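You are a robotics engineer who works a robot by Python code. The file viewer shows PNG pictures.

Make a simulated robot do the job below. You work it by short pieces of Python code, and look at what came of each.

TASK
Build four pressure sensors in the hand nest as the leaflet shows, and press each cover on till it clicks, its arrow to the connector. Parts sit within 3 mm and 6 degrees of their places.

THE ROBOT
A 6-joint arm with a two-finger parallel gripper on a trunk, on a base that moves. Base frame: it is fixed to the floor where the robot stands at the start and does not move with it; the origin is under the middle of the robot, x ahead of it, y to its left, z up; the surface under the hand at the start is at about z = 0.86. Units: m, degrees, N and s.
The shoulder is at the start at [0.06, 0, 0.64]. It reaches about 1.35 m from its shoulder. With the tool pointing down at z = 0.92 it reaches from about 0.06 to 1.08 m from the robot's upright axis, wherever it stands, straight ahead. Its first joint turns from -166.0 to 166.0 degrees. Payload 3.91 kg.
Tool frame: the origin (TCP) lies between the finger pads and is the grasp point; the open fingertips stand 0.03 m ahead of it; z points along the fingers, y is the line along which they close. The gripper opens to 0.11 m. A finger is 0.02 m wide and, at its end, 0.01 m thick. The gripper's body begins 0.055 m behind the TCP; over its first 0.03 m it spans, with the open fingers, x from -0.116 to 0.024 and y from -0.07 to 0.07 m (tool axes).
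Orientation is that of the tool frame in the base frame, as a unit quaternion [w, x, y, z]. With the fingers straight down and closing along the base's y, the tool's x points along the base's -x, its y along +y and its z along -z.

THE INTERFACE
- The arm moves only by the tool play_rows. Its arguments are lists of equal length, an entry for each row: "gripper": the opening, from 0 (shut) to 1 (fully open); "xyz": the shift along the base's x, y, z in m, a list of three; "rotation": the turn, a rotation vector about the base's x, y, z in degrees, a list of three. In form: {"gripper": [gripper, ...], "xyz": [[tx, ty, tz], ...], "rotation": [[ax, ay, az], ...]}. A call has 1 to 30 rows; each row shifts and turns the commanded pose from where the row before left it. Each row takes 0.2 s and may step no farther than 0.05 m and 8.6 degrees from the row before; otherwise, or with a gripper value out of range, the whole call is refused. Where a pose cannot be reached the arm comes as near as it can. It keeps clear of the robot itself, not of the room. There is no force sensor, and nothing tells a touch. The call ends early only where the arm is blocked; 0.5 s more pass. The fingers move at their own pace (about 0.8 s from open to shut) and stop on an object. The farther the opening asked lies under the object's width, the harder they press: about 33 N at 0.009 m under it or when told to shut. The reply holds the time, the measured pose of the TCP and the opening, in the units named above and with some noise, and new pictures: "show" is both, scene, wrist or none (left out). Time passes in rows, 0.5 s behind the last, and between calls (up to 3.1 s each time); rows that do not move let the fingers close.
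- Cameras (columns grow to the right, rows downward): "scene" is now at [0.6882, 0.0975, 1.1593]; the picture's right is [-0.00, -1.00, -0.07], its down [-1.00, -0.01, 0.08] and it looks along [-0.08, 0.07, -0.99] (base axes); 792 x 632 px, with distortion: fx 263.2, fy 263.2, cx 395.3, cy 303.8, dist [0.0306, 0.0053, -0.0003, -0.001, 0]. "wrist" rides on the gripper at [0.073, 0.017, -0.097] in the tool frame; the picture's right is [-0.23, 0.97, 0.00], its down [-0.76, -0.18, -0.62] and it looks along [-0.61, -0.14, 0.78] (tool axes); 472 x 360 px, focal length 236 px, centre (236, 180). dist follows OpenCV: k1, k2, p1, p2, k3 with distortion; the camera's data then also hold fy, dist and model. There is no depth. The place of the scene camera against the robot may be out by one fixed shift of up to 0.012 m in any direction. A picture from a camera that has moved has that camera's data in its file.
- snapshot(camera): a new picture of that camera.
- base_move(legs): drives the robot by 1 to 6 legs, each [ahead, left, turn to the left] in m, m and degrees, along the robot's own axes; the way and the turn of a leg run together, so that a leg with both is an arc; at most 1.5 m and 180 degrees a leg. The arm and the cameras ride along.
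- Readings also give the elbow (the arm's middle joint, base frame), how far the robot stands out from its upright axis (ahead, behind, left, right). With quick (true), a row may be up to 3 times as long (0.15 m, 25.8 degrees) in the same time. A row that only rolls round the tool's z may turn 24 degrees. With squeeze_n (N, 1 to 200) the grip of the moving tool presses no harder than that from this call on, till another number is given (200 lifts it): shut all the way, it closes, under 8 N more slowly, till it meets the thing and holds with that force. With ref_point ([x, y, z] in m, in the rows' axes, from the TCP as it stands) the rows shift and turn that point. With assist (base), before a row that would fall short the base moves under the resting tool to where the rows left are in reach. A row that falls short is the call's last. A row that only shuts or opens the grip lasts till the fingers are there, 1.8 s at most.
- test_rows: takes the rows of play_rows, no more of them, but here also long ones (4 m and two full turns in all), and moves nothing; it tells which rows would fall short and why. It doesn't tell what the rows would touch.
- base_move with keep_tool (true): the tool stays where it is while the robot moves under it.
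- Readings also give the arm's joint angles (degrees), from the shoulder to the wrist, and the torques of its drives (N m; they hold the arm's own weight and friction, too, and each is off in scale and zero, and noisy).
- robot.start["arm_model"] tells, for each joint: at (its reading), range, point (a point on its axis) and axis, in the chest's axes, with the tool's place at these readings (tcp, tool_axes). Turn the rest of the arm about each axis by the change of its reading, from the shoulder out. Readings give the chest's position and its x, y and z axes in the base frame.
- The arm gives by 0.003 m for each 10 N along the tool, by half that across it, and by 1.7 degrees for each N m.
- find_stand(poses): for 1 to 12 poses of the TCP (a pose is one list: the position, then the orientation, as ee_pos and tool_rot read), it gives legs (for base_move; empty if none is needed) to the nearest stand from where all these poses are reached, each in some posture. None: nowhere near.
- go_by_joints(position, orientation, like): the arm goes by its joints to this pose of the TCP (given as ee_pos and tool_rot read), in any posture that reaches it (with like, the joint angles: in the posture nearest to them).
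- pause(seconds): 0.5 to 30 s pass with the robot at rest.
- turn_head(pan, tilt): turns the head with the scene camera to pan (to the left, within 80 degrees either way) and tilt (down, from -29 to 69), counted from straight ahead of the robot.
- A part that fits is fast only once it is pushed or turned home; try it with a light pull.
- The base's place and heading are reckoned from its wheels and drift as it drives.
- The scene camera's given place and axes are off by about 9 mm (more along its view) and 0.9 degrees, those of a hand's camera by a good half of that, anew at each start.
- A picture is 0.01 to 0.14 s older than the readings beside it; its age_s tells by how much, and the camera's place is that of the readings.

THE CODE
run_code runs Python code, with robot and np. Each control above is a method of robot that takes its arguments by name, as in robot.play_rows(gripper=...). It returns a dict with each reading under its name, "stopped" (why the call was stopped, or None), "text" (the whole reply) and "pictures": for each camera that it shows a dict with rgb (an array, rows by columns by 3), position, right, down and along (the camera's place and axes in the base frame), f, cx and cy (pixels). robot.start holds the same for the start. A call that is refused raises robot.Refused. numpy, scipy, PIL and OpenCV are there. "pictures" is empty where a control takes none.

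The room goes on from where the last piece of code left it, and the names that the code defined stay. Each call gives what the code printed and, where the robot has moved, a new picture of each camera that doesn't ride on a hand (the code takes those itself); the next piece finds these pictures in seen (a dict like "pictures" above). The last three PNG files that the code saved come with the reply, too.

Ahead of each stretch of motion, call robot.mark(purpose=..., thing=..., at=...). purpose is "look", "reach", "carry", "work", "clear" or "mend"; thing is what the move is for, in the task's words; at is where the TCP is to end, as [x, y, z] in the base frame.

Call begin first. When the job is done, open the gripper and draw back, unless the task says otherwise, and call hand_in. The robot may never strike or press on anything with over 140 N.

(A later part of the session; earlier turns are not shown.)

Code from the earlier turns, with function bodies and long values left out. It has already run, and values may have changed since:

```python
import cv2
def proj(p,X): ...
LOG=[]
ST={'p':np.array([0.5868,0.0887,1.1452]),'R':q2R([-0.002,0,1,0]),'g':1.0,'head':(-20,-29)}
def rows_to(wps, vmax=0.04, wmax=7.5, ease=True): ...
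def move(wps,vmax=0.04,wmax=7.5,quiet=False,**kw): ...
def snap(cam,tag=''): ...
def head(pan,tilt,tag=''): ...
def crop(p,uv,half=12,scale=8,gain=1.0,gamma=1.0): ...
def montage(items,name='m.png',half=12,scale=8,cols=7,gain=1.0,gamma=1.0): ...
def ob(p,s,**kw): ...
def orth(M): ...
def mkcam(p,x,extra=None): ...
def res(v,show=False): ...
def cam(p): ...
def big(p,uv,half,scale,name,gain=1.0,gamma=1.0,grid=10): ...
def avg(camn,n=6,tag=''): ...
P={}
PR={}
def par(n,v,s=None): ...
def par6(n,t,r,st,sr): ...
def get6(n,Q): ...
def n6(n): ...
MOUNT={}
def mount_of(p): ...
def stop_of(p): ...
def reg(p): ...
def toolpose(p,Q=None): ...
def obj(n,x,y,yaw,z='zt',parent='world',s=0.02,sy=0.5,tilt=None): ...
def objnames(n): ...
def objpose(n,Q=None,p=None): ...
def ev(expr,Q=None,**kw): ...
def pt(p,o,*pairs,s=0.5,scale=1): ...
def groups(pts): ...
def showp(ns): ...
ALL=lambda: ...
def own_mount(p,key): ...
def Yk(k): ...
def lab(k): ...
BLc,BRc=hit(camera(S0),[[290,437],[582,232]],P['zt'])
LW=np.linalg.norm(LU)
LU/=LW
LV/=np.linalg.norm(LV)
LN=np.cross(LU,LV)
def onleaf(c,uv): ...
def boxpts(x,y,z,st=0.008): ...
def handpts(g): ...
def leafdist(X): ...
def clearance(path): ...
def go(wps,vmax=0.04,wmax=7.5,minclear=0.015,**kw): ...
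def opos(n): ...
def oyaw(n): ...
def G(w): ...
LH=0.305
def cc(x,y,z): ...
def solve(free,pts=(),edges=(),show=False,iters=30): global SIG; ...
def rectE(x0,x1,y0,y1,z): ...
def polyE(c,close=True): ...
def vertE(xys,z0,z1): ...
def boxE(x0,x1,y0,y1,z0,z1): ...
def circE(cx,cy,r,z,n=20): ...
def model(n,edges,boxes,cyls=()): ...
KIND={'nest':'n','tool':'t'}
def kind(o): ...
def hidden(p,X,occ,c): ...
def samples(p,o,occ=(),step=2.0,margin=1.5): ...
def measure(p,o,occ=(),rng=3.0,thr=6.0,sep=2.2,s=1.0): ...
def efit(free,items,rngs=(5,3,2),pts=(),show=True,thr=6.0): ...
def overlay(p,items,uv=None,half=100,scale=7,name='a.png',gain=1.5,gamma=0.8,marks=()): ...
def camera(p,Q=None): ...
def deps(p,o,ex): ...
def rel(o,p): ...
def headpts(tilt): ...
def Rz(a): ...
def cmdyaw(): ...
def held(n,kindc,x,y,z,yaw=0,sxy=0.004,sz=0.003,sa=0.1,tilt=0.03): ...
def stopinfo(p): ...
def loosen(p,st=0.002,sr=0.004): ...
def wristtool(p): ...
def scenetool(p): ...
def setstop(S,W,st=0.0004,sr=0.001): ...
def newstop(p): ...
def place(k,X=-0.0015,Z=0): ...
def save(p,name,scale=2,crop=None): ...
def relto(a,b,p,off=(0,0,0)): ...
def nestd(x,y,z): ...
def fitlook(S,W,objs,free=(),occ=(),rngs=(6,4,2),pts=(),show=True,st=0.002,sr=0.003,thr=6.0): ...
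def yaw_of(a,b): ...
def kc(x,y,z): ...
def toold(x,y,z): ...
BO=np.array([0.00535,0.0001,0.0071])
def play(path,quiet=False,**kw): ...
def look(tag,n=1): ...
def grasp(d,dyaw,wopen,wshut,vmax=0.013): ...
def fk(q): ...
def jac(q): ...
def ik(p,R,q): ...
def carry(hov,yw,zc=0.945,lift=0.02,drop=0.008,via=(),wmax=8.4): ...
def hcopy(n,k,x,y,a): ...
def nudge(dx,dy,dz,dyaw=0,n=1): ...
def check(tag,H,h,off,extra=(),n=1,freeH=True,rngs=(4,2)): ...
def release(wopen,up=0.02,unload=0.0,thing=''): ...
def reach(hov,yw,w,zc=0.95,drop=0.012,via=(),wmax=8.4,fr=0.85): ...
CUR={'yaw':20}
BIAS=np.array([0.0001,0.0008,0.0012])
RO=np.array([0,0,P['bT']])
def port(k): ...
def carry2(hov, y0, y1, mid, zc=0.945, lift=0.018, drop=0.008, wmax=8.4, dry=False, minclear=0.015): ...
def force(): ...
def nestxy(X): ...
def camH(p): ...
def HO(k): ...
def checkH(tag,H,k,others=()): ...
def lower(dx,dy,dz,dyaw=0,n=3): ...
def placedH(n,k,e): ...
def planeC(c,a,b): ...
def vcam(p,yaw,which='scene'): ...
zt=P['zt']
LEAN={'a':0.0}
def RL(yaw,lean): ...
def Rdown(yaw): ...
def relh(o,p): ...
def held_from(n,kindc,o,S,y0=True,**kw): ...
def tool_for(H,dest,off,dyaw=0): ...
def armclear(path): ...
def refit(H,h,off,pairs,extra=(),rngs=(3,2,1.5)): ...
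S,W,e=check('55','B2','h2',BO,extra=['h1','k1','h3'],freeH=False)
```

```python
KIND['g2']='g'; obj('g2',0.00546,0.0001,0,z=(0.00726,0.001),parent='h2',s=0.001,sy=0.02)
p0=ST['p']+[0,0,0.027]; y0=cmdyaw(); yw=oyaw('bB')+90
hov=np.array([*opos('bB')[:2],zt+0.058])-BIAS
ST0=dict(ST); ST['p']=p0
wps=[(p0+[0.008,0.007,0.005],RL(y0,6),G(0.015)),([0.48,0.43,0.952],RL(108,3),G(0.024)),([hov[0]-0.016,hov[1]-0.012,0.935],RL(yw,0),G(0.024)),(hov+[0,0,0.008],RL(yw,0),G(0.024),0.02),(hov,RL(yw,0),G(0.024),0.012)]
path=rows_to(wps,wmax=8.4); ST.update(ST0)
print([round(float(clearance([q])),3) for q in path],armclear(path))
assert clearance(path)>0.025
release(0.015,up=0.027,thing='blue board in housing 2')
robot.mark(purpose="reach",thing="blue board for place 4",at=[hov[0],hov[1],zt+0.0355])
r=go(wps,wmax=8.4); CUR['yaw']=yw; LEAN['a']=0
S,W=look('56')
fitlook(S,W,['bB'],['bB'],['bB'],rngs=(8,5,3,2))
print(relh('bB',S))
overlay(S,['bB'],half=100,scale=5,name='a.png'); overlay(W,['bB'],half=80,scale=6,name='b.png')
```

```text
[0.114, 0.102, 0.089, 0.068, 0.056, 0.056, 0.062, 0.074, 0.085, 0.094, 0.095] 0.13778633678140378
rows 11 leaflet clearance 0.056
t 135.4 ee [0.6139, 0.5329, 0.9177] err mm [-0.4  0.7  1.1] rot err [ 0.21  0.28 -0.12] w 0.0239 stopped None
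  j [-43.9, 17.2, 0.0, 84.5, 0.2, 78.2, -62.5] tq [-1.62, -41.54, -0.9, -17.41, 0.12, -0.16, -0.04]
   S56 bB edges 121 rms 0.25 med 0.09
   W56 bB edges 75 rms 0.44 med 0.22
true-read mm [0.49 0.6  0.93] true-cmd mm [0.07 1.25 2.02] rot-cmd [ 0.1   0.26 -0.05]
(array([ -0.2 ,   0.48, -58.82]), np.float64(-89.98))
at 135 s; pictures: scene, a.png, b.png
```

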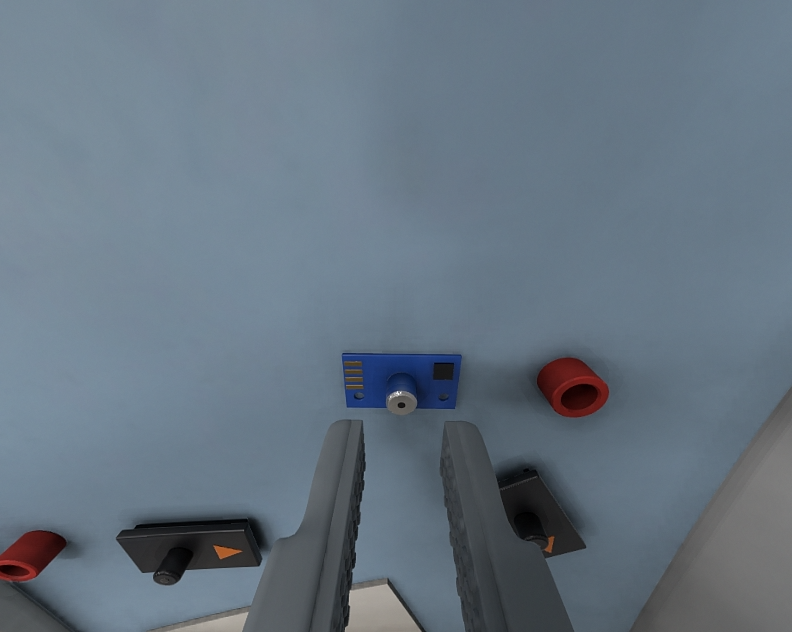

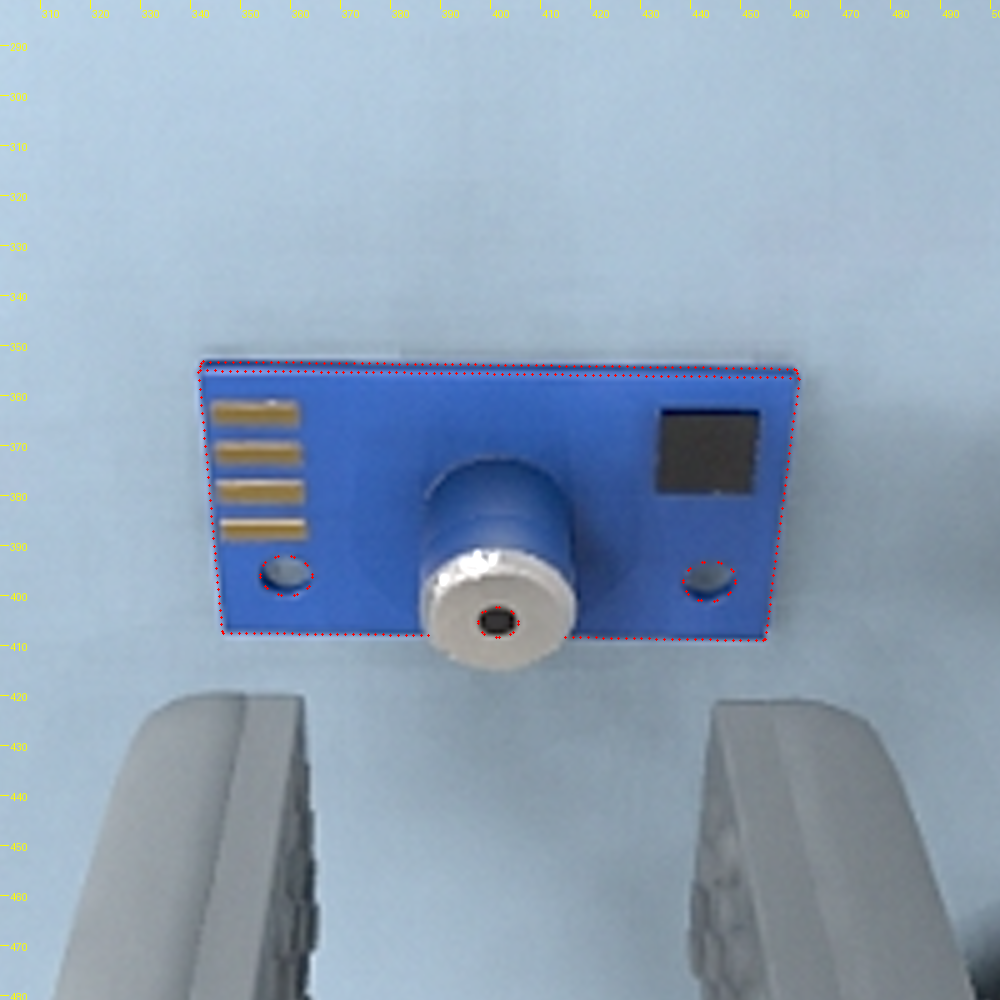

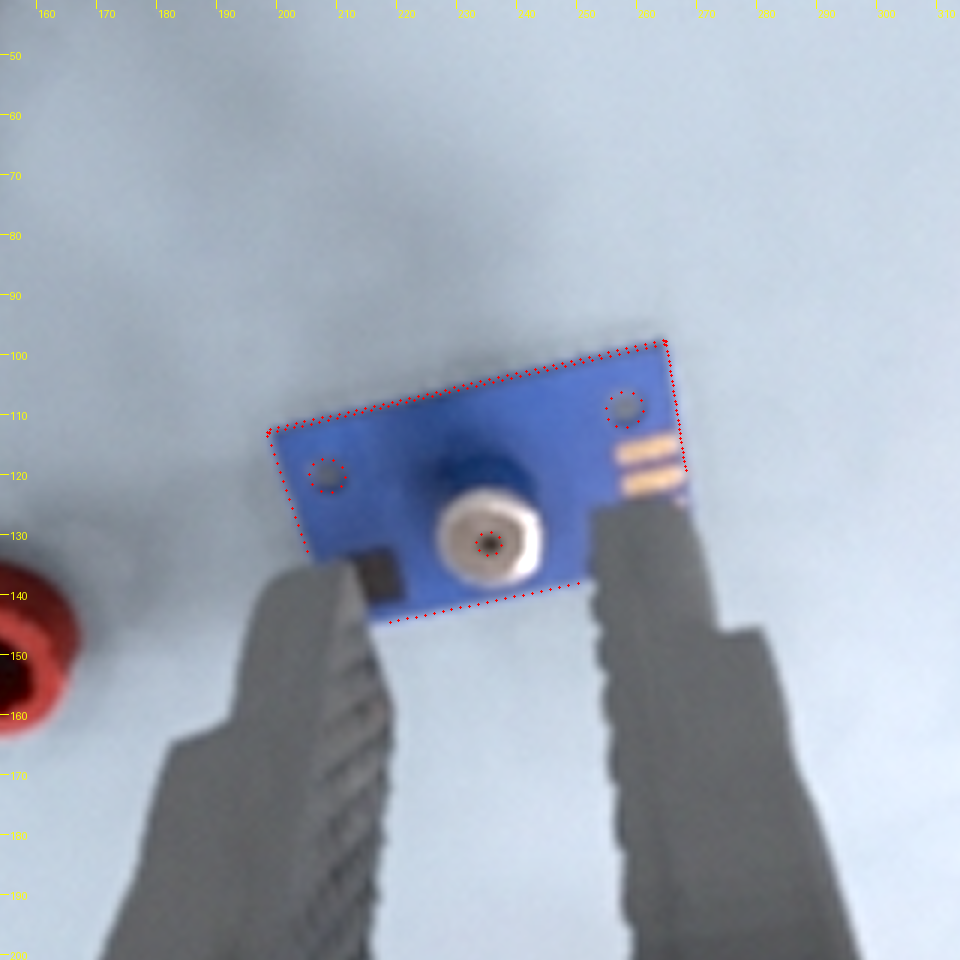

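```python
d,a=relh('bB',S)
r=grasp((d[0]*0.7,d[1]*0.7,d[2]+35.5+0.4),a+90,0.020,0.003)
assert 0.009<r['width']<0.012
S,W=look('57')
held_from('B4','g','bB',S); P['B4.y']=0
fitlook(S,W,['B4'],['B4'],['B4'],rngs=(5,3,2))
showp(objnames('B4'))
efit(['rC.x','rC.y'],[(S56,'rC',['rC']),(W56,'rC',['rC'])],rngs=(8,5,3,2)); print(opos('rC'))
pos,yaw=tool_for('B4','h4',BO); print(pos,yaw,CUR)
hov=pos+[0,0,0.0175]-BIAS; y0=cmdyaw(); p0=ST['p']
mid=[(p0[0]-0.02,p0[1]-0.012,0.932,y0),(0.47,0.425,0.948,y0+1),(0.425,0.34,0.95,y0+2),(hov[0]-0.002,hov[1]+0.02,0.946,yaw)]
print(carry2(hov,y0,yaw,mid,dry=True))
robot.mark(purpose="carry",thing="blue board into housing 4",at=list(pos))
r=carry2(hov,y0,yaw,mid,minclear=0.025)
S,W=look('58')
fitlook(S,W,['nest','h4'],['h4'],['h4','B4','nest','h3'],rngs=(5,3),show=False)
e=refit('B4','h4',BO,[(S57,W57),(S58,W58)],extra=['h3'])
overlay(S,['B4',('h4',['B4'])],half=160,scale=3,name='a.png'); overlay(W,['B4',('h4',['B4'])],half=80,scale=6,name='b.png')
```

```text
t 137.4 ee [0.6144, 0.5334, 0.8953] err mm [0.4 1.4 1.6] rot err [ 0.16  0.02 -0.14] w 0.0105 stopped None
  j [-44.0, 17.4, 0.0, 86.6, 0.0, 75.6, -62.3] tq [-0.73, -41.61, -0.9, -16.7, 0.33, 0.0, -0.1]
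   S57 B4 edges 212 rms 0.38 med 0.37
   W57 B4 edges 60 rms 0.54 med 0.38
true-read mm [-0.34  0.02 -0.55] true-cmd mm [0.02 1.4  1.06] rot-cmd [ 0.08 -0.06 -0.12]
B4.x=-0.28±0.19; B4.y=-0.11±0.05; B4.a=-89.88±0.29; B4.z=-34.84±0.11; B4.rx=-0.77±0.75; B4.ry=-0.62±0.31
   S56 rC edges 113 rms 0.34 med 0.15
   W56 rC edges 57 rms 0.49 med 0.38
[0.67655194 0.55532266 0.85981043]
[0.42568673 0.1694312  0.91597559] 110.20164546511776 {'yaw': np.float64(106.37952869841666)}
(15, np.float64(0.053687604477786734))
rows 15 leaflet clearance 0.054
t 140.8 ee [0.427, 0.1691, 0.9346] err mm [1.4 0.5 2.3] rot err [-0.   -0.   -0.16] w 0.0105 stopped None
  j [-24.8, -18.3, 0.0, 121.2, 0.1, 77.0, -85.2] tq [-1.26, -3.71, -0.98, -16.62, 0.27, -0.11, -0.05]
true-read mm [-0.6  -0.29 -0.72] true-cmd mm [0.81 0.18 1.6 ] rot-cmd [-0.01 -0.09 -0.14]
   S57 B4 edges 212 rms 0.42 med 0.34
   W57 B4 edges 60 rms 0.51 med 0.43
   S58 nest edges 336 rms 0.21 med 0.11
   S58 h4 edges 420 rms 0.45 med 0.33
   S58 B4 edges 206 rms 0.68 med 0.34
   W58 nest edges 115 rms 0.33 med 0.25
   W58 h4 edges 162 rms 0.63 med 0.42
   W58 B4 edges 56 rms 0.57 med 0.45
B4.x=-0.20±0.14; B4.y=-0.09±0.04; B4.a=-89.82±0.21; B4.z=-34.71±0.08; B4.rx=-0.71±0.59; B4.ry=-0.86±0.22; h4.x=-1.54±0.07; h4.y=-120.19±0.07; h4.a=0.11±0.11
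REL (array([ 0.6 , -1.01, 18.06]), array([-0.75, -0.97, -0.03]))
at 141 s; pictures: scene, a.png, b.png
```

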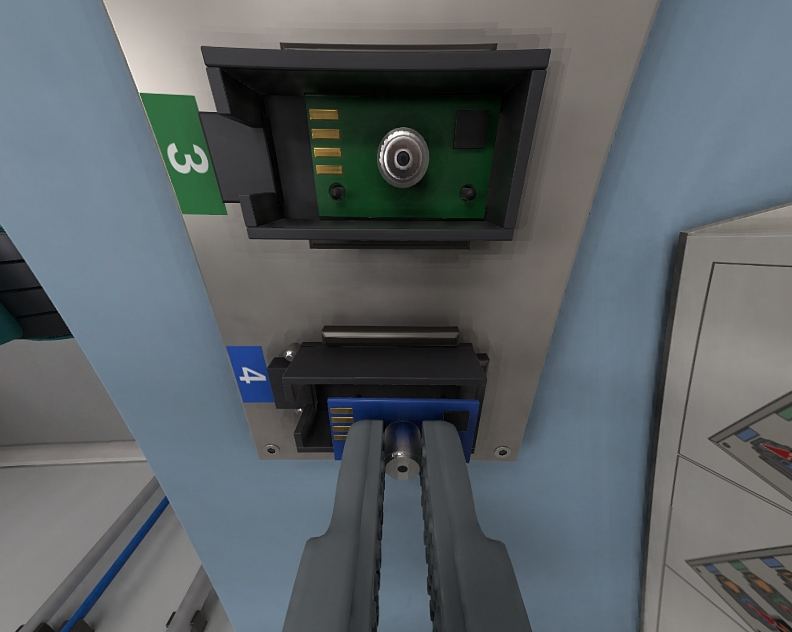

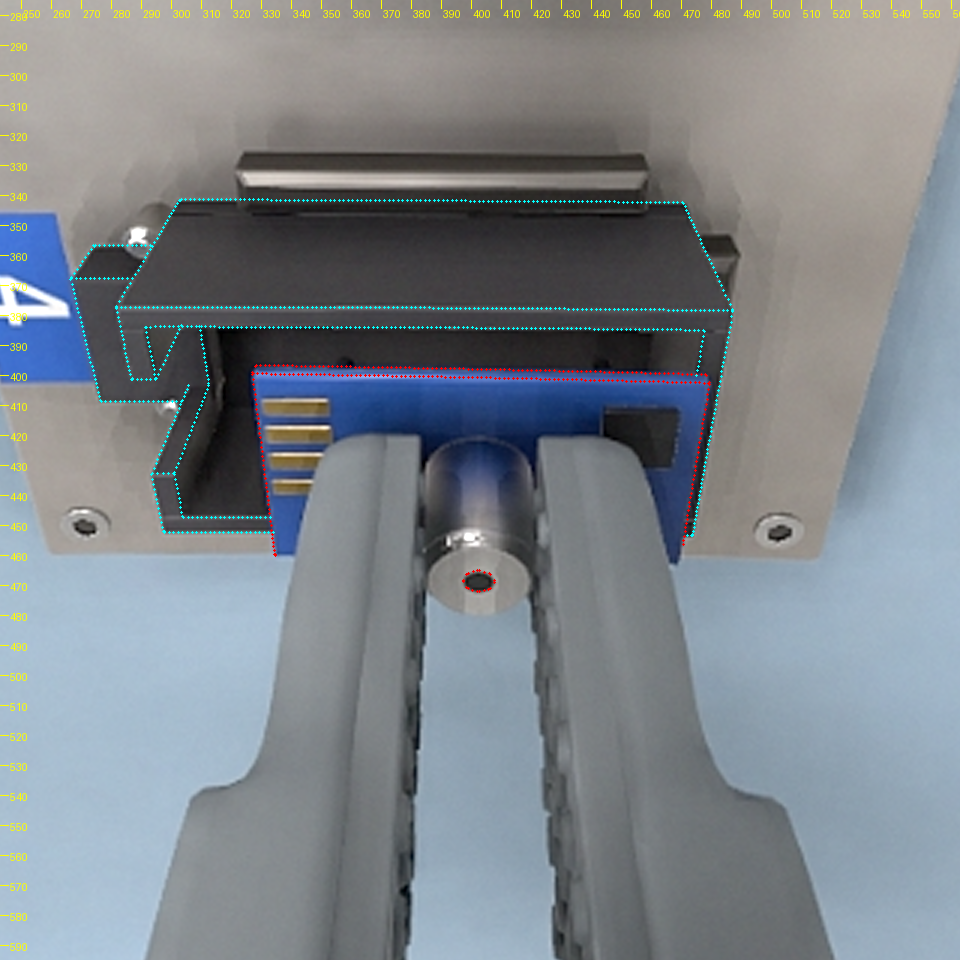

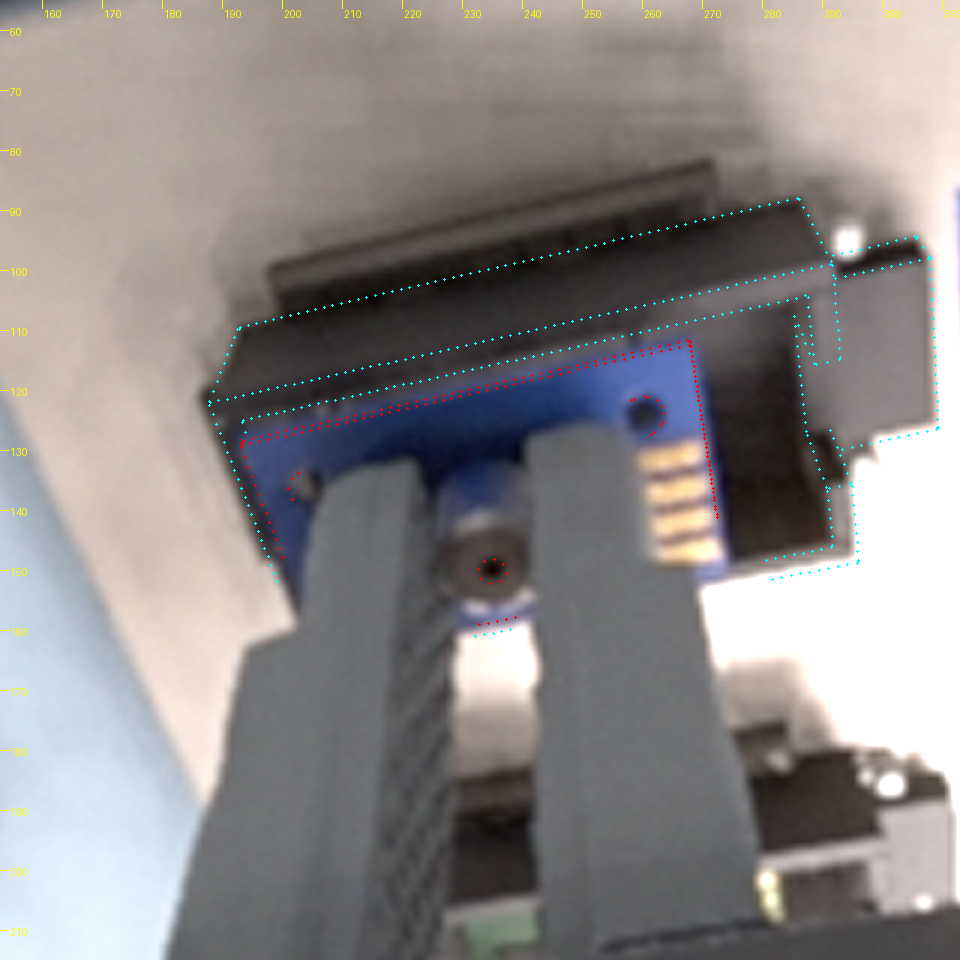

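```python
r=lower(-0.5,1.15,-11,0,n=3)
S,W,e=check('59','B4','h4',BO,extra=['h3'],freeH=False)
overlay(S,['B4',('h4',['B4'])],half=160,scale=3,name='a.png')
```

```text
t 141.8 ee [0.4257, 0.1711, 0.9235] err mm [1.  1.6 2.2] rot err [ 0.09 -0.07 -0.16] w 0.0105 stopped None
  j [-25.0, -18.1, 0.0, 122.2, 0.1, 75.8, -84.9] tq [-0.23, -4.45, -0.61, -17.08, 0.38, -0.08, -0.1]
true-read mm [-0.24 -0.56 -1.  ] true-cmd mm [0.74 1.   1.22] rot-cmd [-0.06 -0.12 -0.12]
B4.x=-0.20; B4.y=-0.09; B4.a=-89.82; B4.z=-34.71; B4.rx=-0.71; B4.ry=-0.86; h4.x=-1.63±0.07; h4.y=-120.10±0.06; h4.a=0.18±0.09
REL (array([0.43, 0.8 , 6.65]), array([-0.81, -0.96, -0.07]))
at 142 s; pictures: scene, a.png
```

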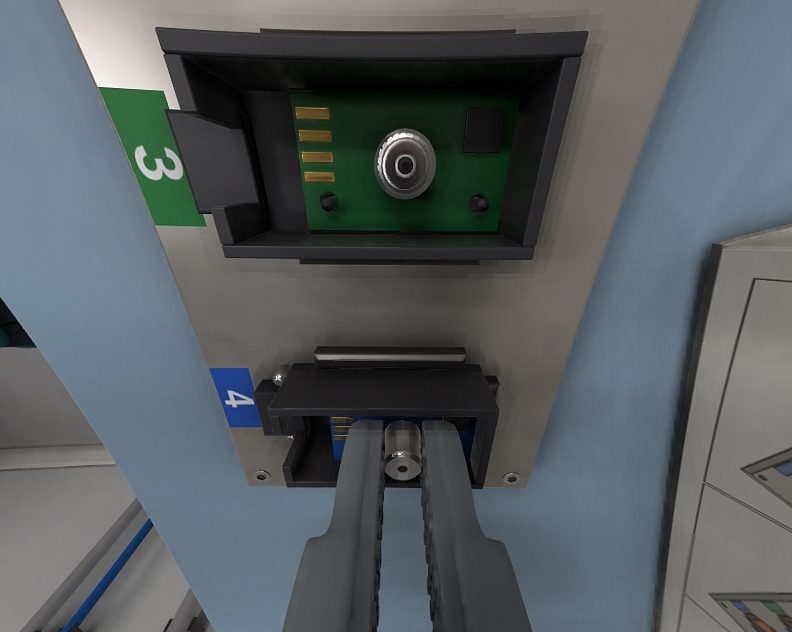

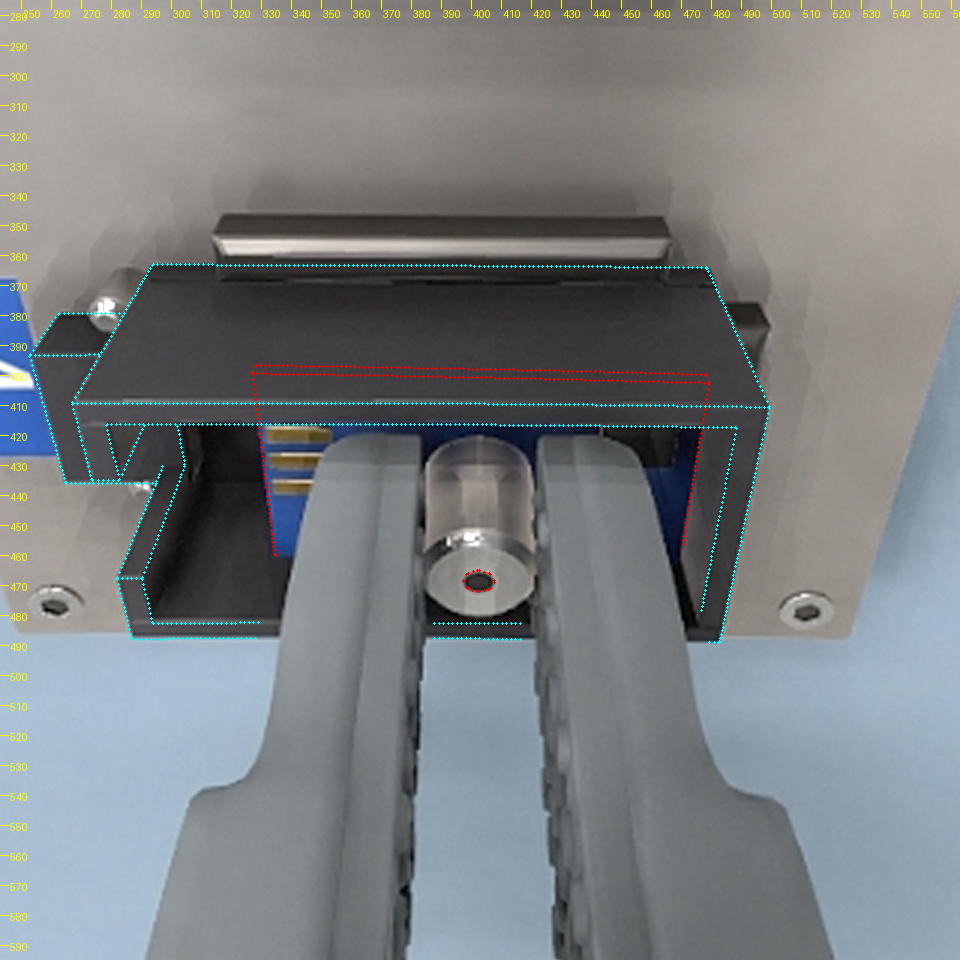

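```python
r=lower(-0.35,-0.65,-(e[0][2]+0.8),0,n=5)
S,W,e=check('60','B4','h4',BO,extra=['h3'],freeH=False)
overlay(S,['B4',('h4',['B4'])],half=160,scale=3,name='a.png')
```

```text
t 143.0 ee [0.4245, 0.169, 0.9182] err mm [-0.1  0.2  4.4] rot err [-0.   -0.   -0.16] w 0.0105 stopped None
  j [-25.0, -18.1, 0.0, 122.9, 0.1, 75.1, -85.0] tq [-0.39, -3.09, -1.22, -15.9, 0.31, 0.0, -0.1]
true-read mm [ 0.22  0.58 -1.8 ] true-cmd mm [0.1  0.77 2.58] rot-cmd [ 0.02 -0.16 -0.12]
B4.x=-0.20; B4.y=-0.09; B4.a=-89.82; B4.z=-34.71; B4.rx=-0.71; B4.ry=-0.86; h4.x=-1.82±0.06; h4.y=-119.95±0.05; h4.a=-0.01±0.09
REL (array([-0.38,  0.06,  0.56]), array([-0.75, -1.02,  0.11]))
at 143 s; pictures: scene, a.png
```

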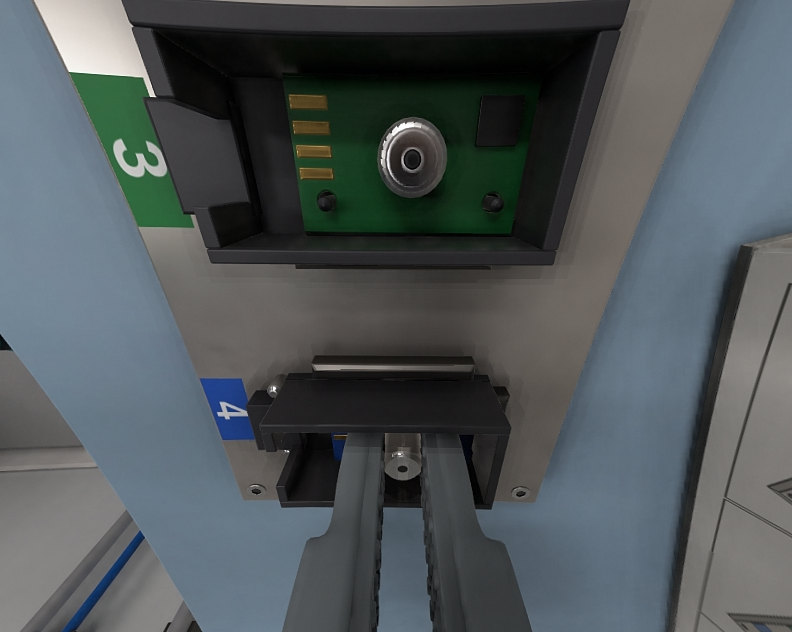

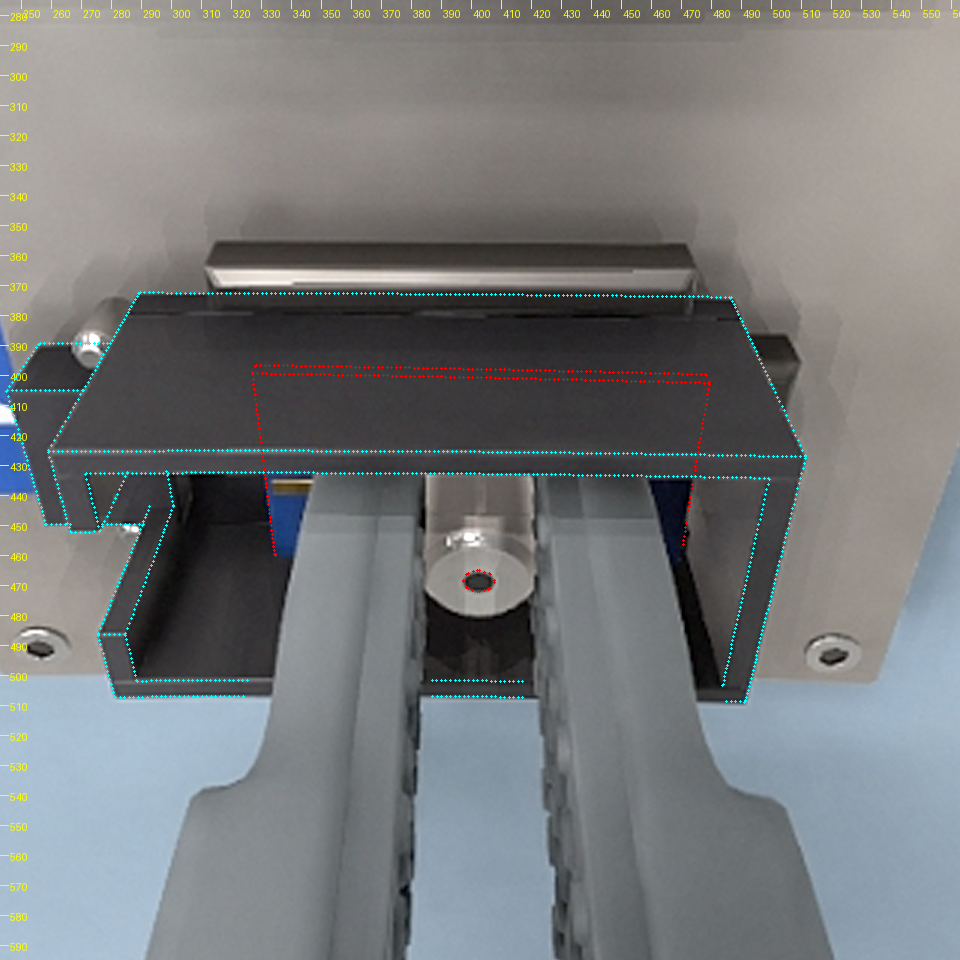

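```python
def rect(p,res=2600):
    c=camera(p) if p.get('mk') in MOUNT else p
    a=np.linspace(-0.01,LW+0.01,int((LW+0.02)*res)); b=np.linspace(LH+0.01,-0.01,int((LH+0.02)*res))
    X=BLc+a[None,:,None]*LU+b[:,None,None]*LV
    Xf=X.reshape(-1,3); uv=proj(c,Xf); dep=(Xf-c['position'])@c['along']
    h,w=p['rgb'].shape[:2]; ok=(dep>0.02)&(uv[:,0]>0)&(uv[:,0]<w)&(uv[:,1]>0)&(uv[:,1]<h)&(((c['position']-BLc)@LN)>0)
    uv=uv.reshape(len(b),len(a),2)
    im=cv2.remap(p['rgb'].astype(np.float32),(uv[...,0]-0.5).astype(np.float32),(uv[...,1]-0.5).astype(np.float32),cv2.INTER_CUBIC)*ok.reshape(len(b),len(a),1)
    J=np.abs(np.gradient(uv[...,0],axis=1)*np.gradient(uv[...,1],axis=0)-np.gradient(uv[...,0],axis=0)*np.gradient(uv[...,1],axis=1))
    return im,ok.mean(),float(np.median(J[ok.reshape(J.shape)])) if ok.any() else 0
res=[]
for L in LOG:
    try:
        im,f,J=rect(L,200); res.append((f,J,L['tag']))
    except Exception as ex: pass
print([(round(f,2),round(J,1),t) for f,J,t in sorted(res,reverse=True)[:14]])
```

```text
[(np.float64(0.85), 11.9, 'W0'), (np.float64(0.79), 18.9, 'S0'), (np.float64(0.68), 12.3, 'W5'), (np.float64(0.58), 22.9, 'S4'), (np.float64(0.44), 31.2, 'S3'), (np.float64(0.35), 26.6, 'S2'), (np.float64(0.35), 23.7, 'W6a'), (np.float64(0.35), 23.7, 'W6'), (np.float64(0.34), 17.6, 'W40'), (np.float64(0.31), 18.8, 'W41'), (np.float64(0.3), 3.4, 'W28'), (np.float64(0.28), 3.5, 'W32'), (np.float64(0.28), 3.5, 'W29'), (np.float64(0.27), 3.5, 'W30')]
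at 143 s; pictures: none, as the robot has not moved
```

```python
byt={L['tag']:L for L in LOG}
for t,n in (('S0','a.png'),('S4','b.png'),('S3','c.png')):
    im,f,J=rect(byt[t],3000); save(im*1.2,n,1)
```

```text
at 143 s; pictures: a.png, b.png, c.png
```

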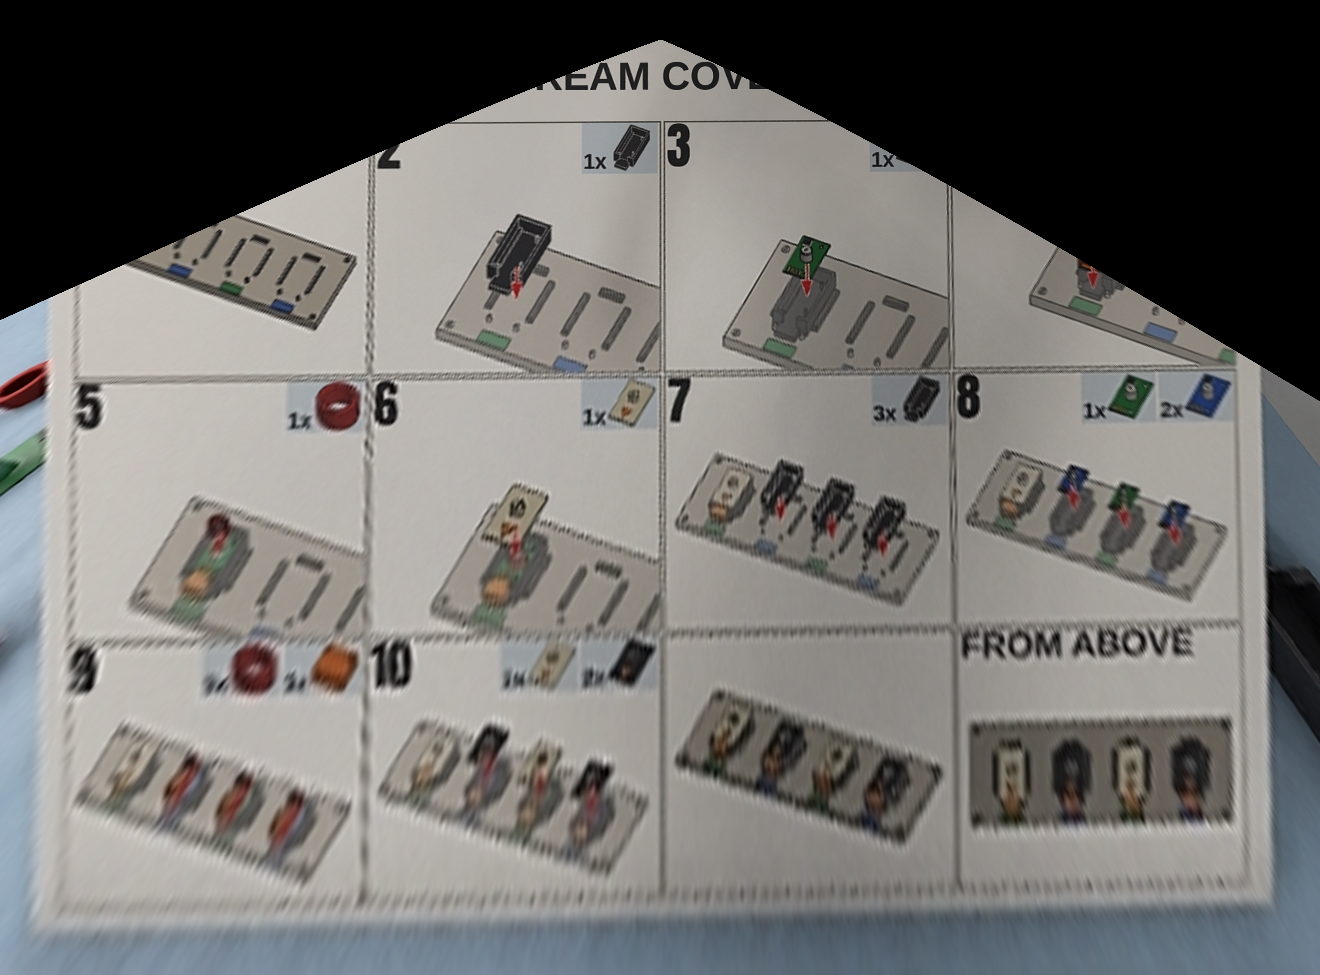

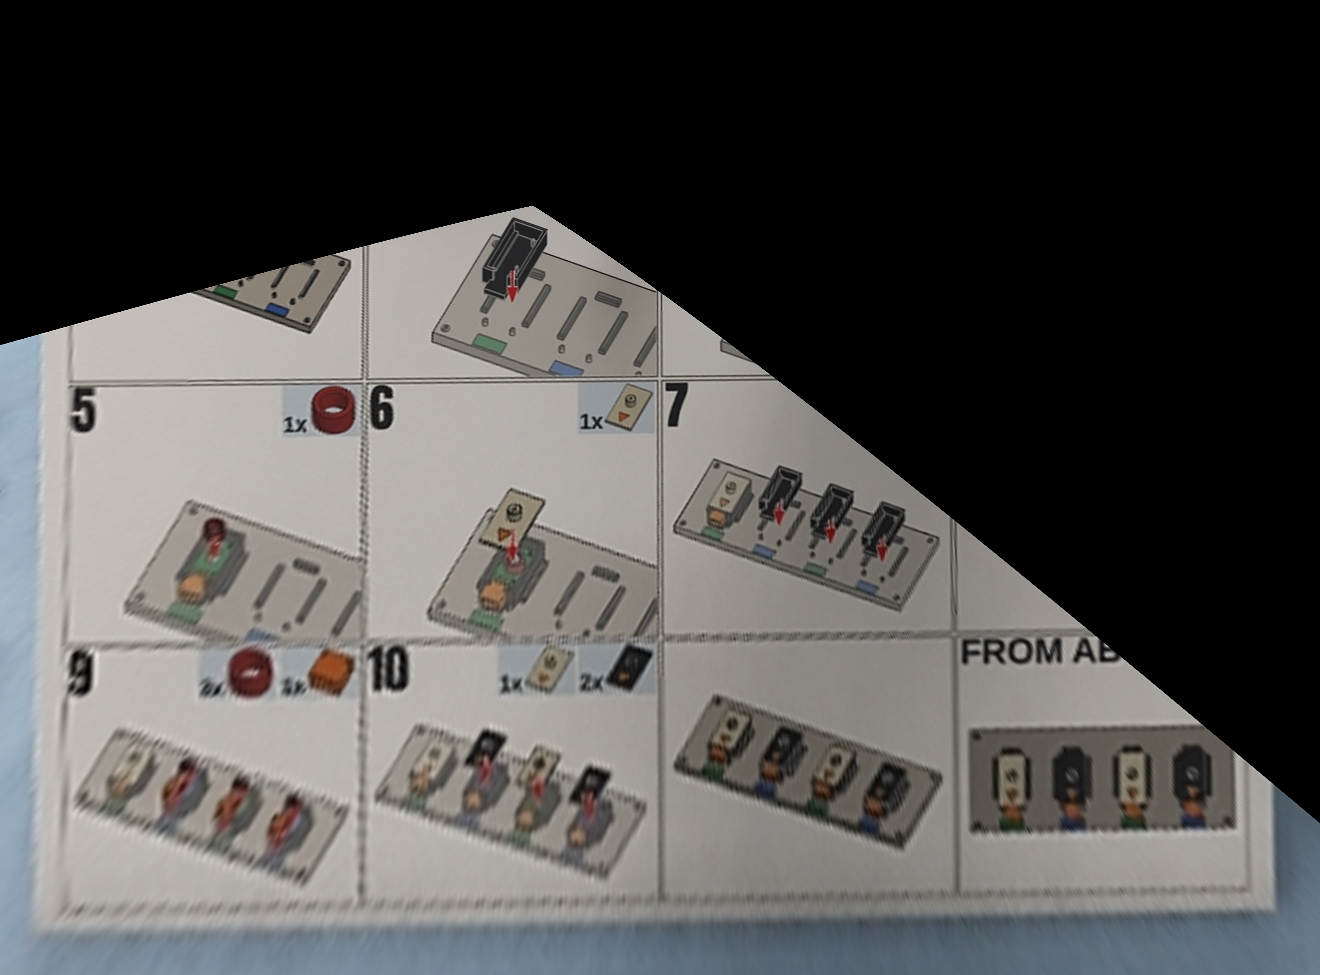

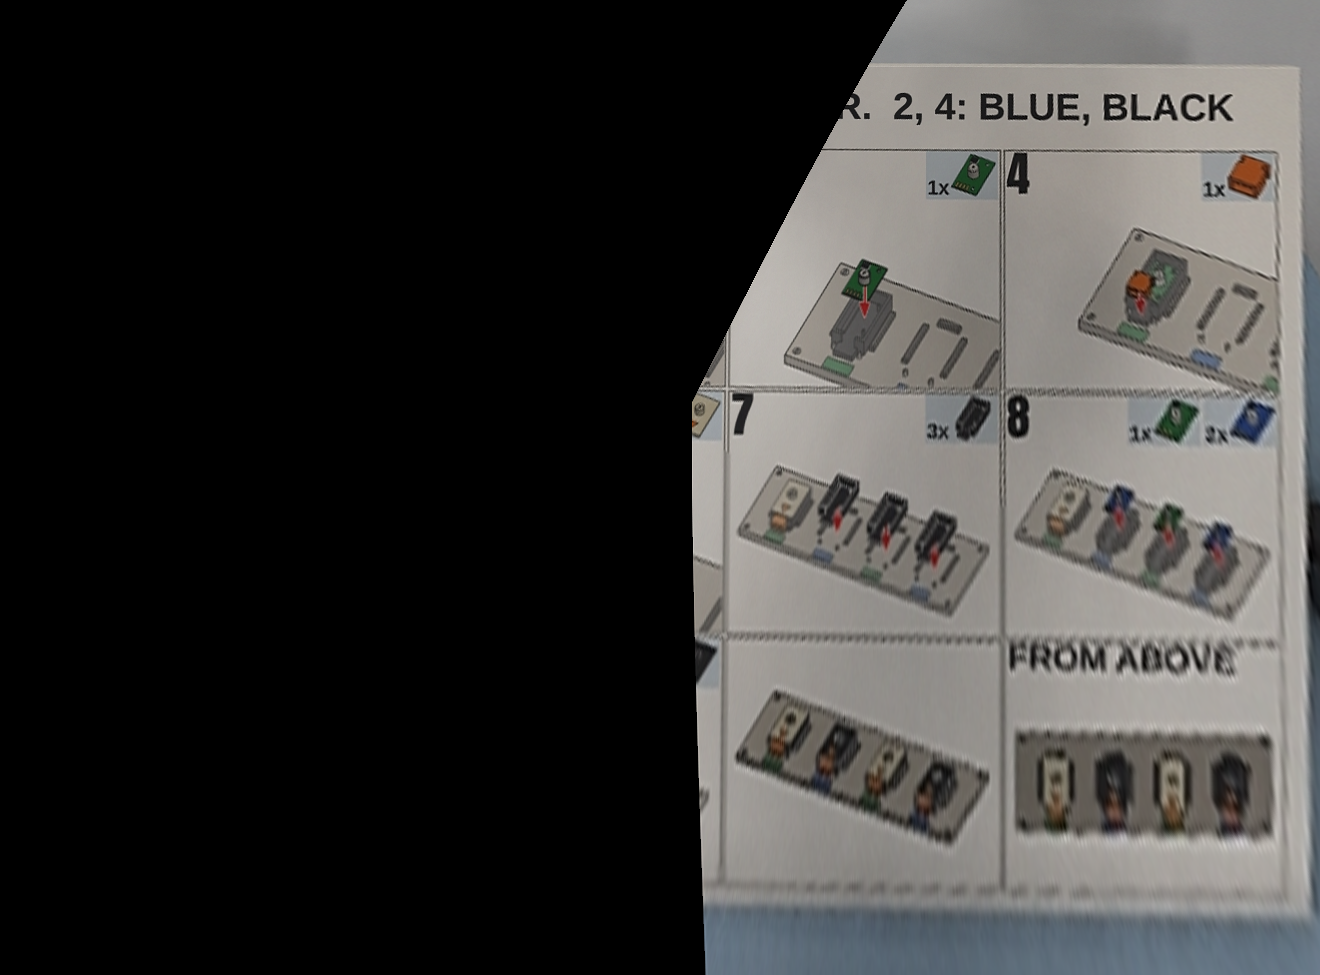

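```python
KIND['g4']='g'; obj('g4',0.00546,0.0001,0,z=(0.00726,0.001),parent='h4',s=0.001,sy=0.02)
efit(['rB.x','rB.y'],[(p,'rB',['rB']) for p in (S53,S54,S55)],rngs=(10,6,3,2)); print(opos('rB'))
release(0.015,up=0.026,thing='blue board in housing 4')
yw=110.0
hov=np.array([*opos('rB')[:2],zt+0.056])-BIAS
robot.mark(purpose="reach",thing="seal for place 2",at=[hov[0],hov[1],zt+0.0346])
r=reach(hov,yw,0.032,zc=0.944)
S,W=look('61')
fitlook(S,W,['rB'],['rB.x','rB.y'],['rB'],rngs=(8,5,3,2))
print(relh('rB',S))
overlay(S,['rB'],half=60,scale=8,name='a.png'); overlay(W,['rB'],half=50,scale=9,name='b.png')
```

```text
S53 rB edges 112 rms 0.49 med 0.31
   S54 rB edges 134 rms 0.40 med 0.29
   S55 rB edges 146 rms 0.38 med 0.18
[0.45608942 0.37003492 0.85981043]
rows 8 leaflet clearance 0.045
t 146.7 ee [0.4561, 0.3703, 0.915] err mm [0.1 1.1 0.4] rot err [ 0.04  0.25 -0.05] w 0.0318 stopped None
  j [-43.1, -4.2, 0.0, 110.8, 0.1, 73.5, -66.8] tq [-0.48, -18.43, -0.86, -16.77, 0.34, -0.16, -0.1]
   S61 rB edges 98 rms 0.34 med 0.16
   W61 rB edges 57 rms 0.44 med 0.32
true-read mm [0.45 0.4  0.99] true-cmd mm [0.57 1.47 1.38] rot-cmd [-0.04  0.17 -0.07]
(array([ -0.28,  -0.19, -56.18]), np.float64(-109.94))
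at 147 s; pictures: scene, a.png, b.png
```

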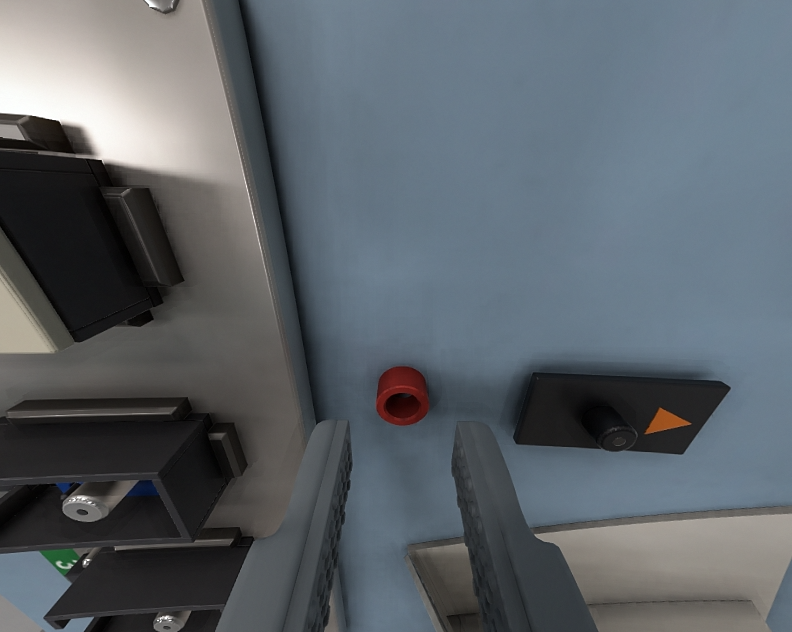

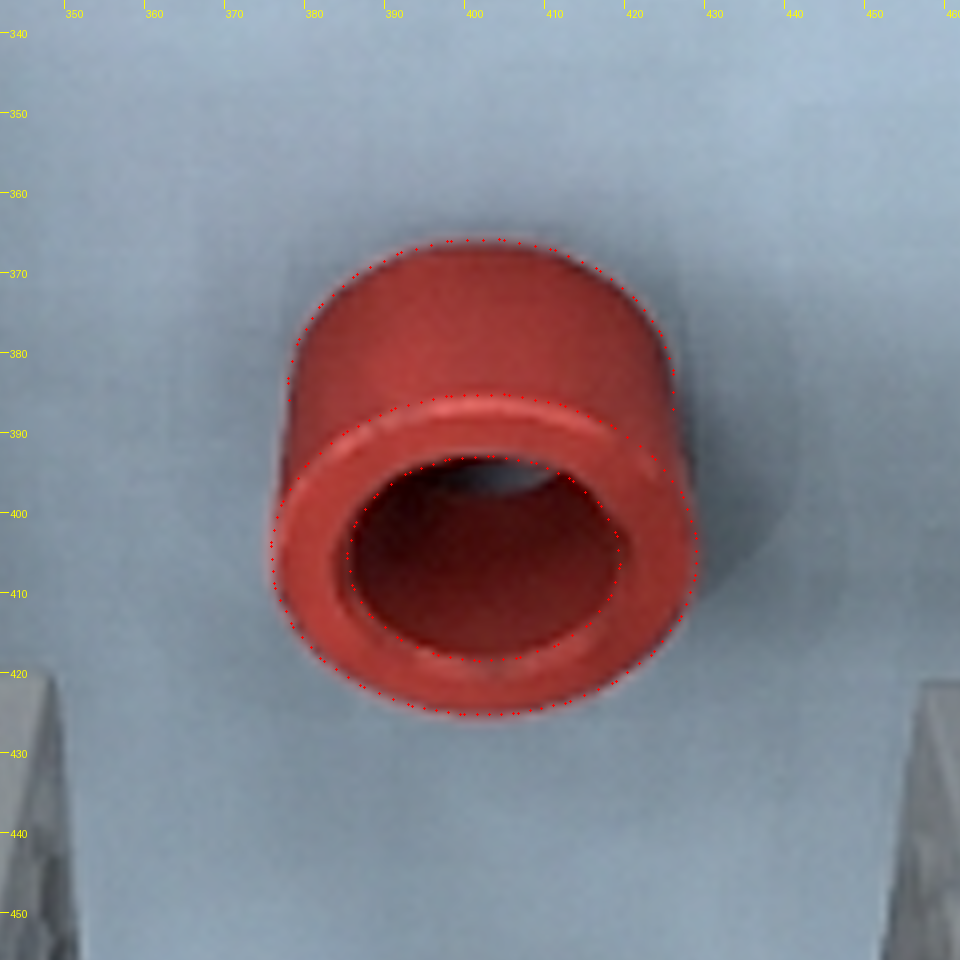

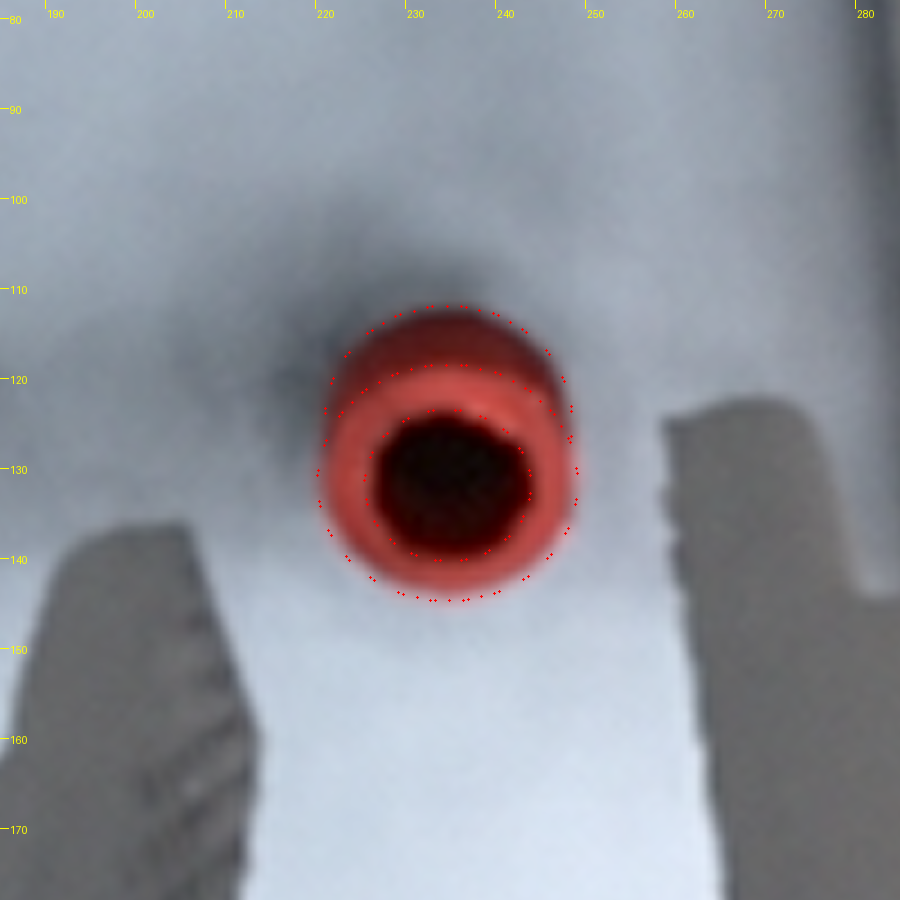

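```python
def heldR(n,S,W,lean=0):
    held(n,'r',0,0,-0.0346,yaw=-90); PR[n+'.a']=(np.radians(-90),1e-4)
    P[n+'.rx']=np.radians(lean); PR[n+'.rx']=(np.radians(lean),0.02); PR[n+'.ry']=(0,0.02)
    fitlook(S,W,[n],[n],[n],rngs=(6,4,2)); showp(objnames(n))
def checkR(tag,H,h,g,extra=(),freeH=False):
    S,W=look(tag)
    fitlook(S,W,['nest',h]+([H] if freeH else []),[h]+([H] if freeH else []),[h,H,'nest']+list(extra),rngs=(4,2),show=False)
    showp(objnames(H)+objnames(h)); e=relto(H,g,S,RO); print('REL',e); return S,W,e
d,a=relh('rB',S)
r=grasp((d[0]*0.5,d[1]*0.5,d[2]+34.6),0,0.028,0.0135)
assert 0.017<r['width']<0.021
S,W=look('62'); heldR('R2',S,W)
pos,yaw=tool_for('R2','g2',RO); print(pos,yaw,CUR)
hov=pos+[0,0,0.0155]-BIAS
robot.mark(purpose="carry",thing="seal onto the board in housing 2",at=list(pos))
r=carry(hov,yaw,zc=0.94,drop=0.006); CUR['yaw']=yaw
S,W,e=checkR('63','R2','h2','g2',extra=['h1','k1','h3'])
overlay(S,['R2',('h2',['R2']),('g2',['R2','h2'])],half=100,scale=5,name='a.png'); overlay(W,['R2',('h2',['R2']),('g2',['R2','h2'])],half=60,scale=8,name='b.png')
```

```text
t 148.4 ee [0.4561, 0.3695, 0.8944] err mm [-0.   0.4  1.4] rot err [-0.   -0.   -0.21] w 0.0188 stopped None
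  j [-43.2, -3.7, 0.0, 112.6, -0.1, 71.0, -66.7] tq [-0.64, -19.23, -0.56, -17.11, 0.39, 0.04, -0.09]
   S62 R2 edges 21 rms 1.02 med 0.55
   W62 R2 edges 31 rms 0.99 med 0.82
true-read mm [ 0.63  1.03 -0.21] true-cmd mm [0.6  1.4  1.16] rot-cmd [-0.09 -0.03 -0.1 ]
R2.x=0.08±0.28; R2.y=-0.90±0.27; R2.a=-90.00±0.01; R2.z=-33.81±0.20; R2.rx=-0.32±0.99; R2.ry=0.12±0.97
[0.36969971 0.31950424 0.91629422] 109.62166226831671 {'yaw': 110.0}
rows 6 leaflet clearance 0.046
t 150.1 ee [0.3704, 0.3201, 0.9323] err mm [0.8 1.4 1.7] rot err [ 0.07  0.09 -0.08] w 0.0188 stopped None
  j [-46.0, -14.0, 0.0, 118.0, -0.1, 75.9, -63.3] tq [-1.05, -8.87, -0.86, -16.97, 0.3, -0.18, -0.01]
true-read mm [-0.32 -0.02 -0.66] true-cmd mm [0.48 1.38 1.05] rot-cmd [-0.08 -0.19 -0.15]
R2.x=0.08; R2.y=-0.90; R2.a=-90.00; R2.z=-33.81; R2.rx=-0.32; R2.ry=0.12; h2.x=-1.69±0.07; h2.y=40.08±0.06; h2.a=-0.53±0.10
REL (array([ 0.75,  0.41, 15.35]), array([-0.46, -0.03, -0.16]))
at 150 s; pictures: scene, a.png, b.png
```

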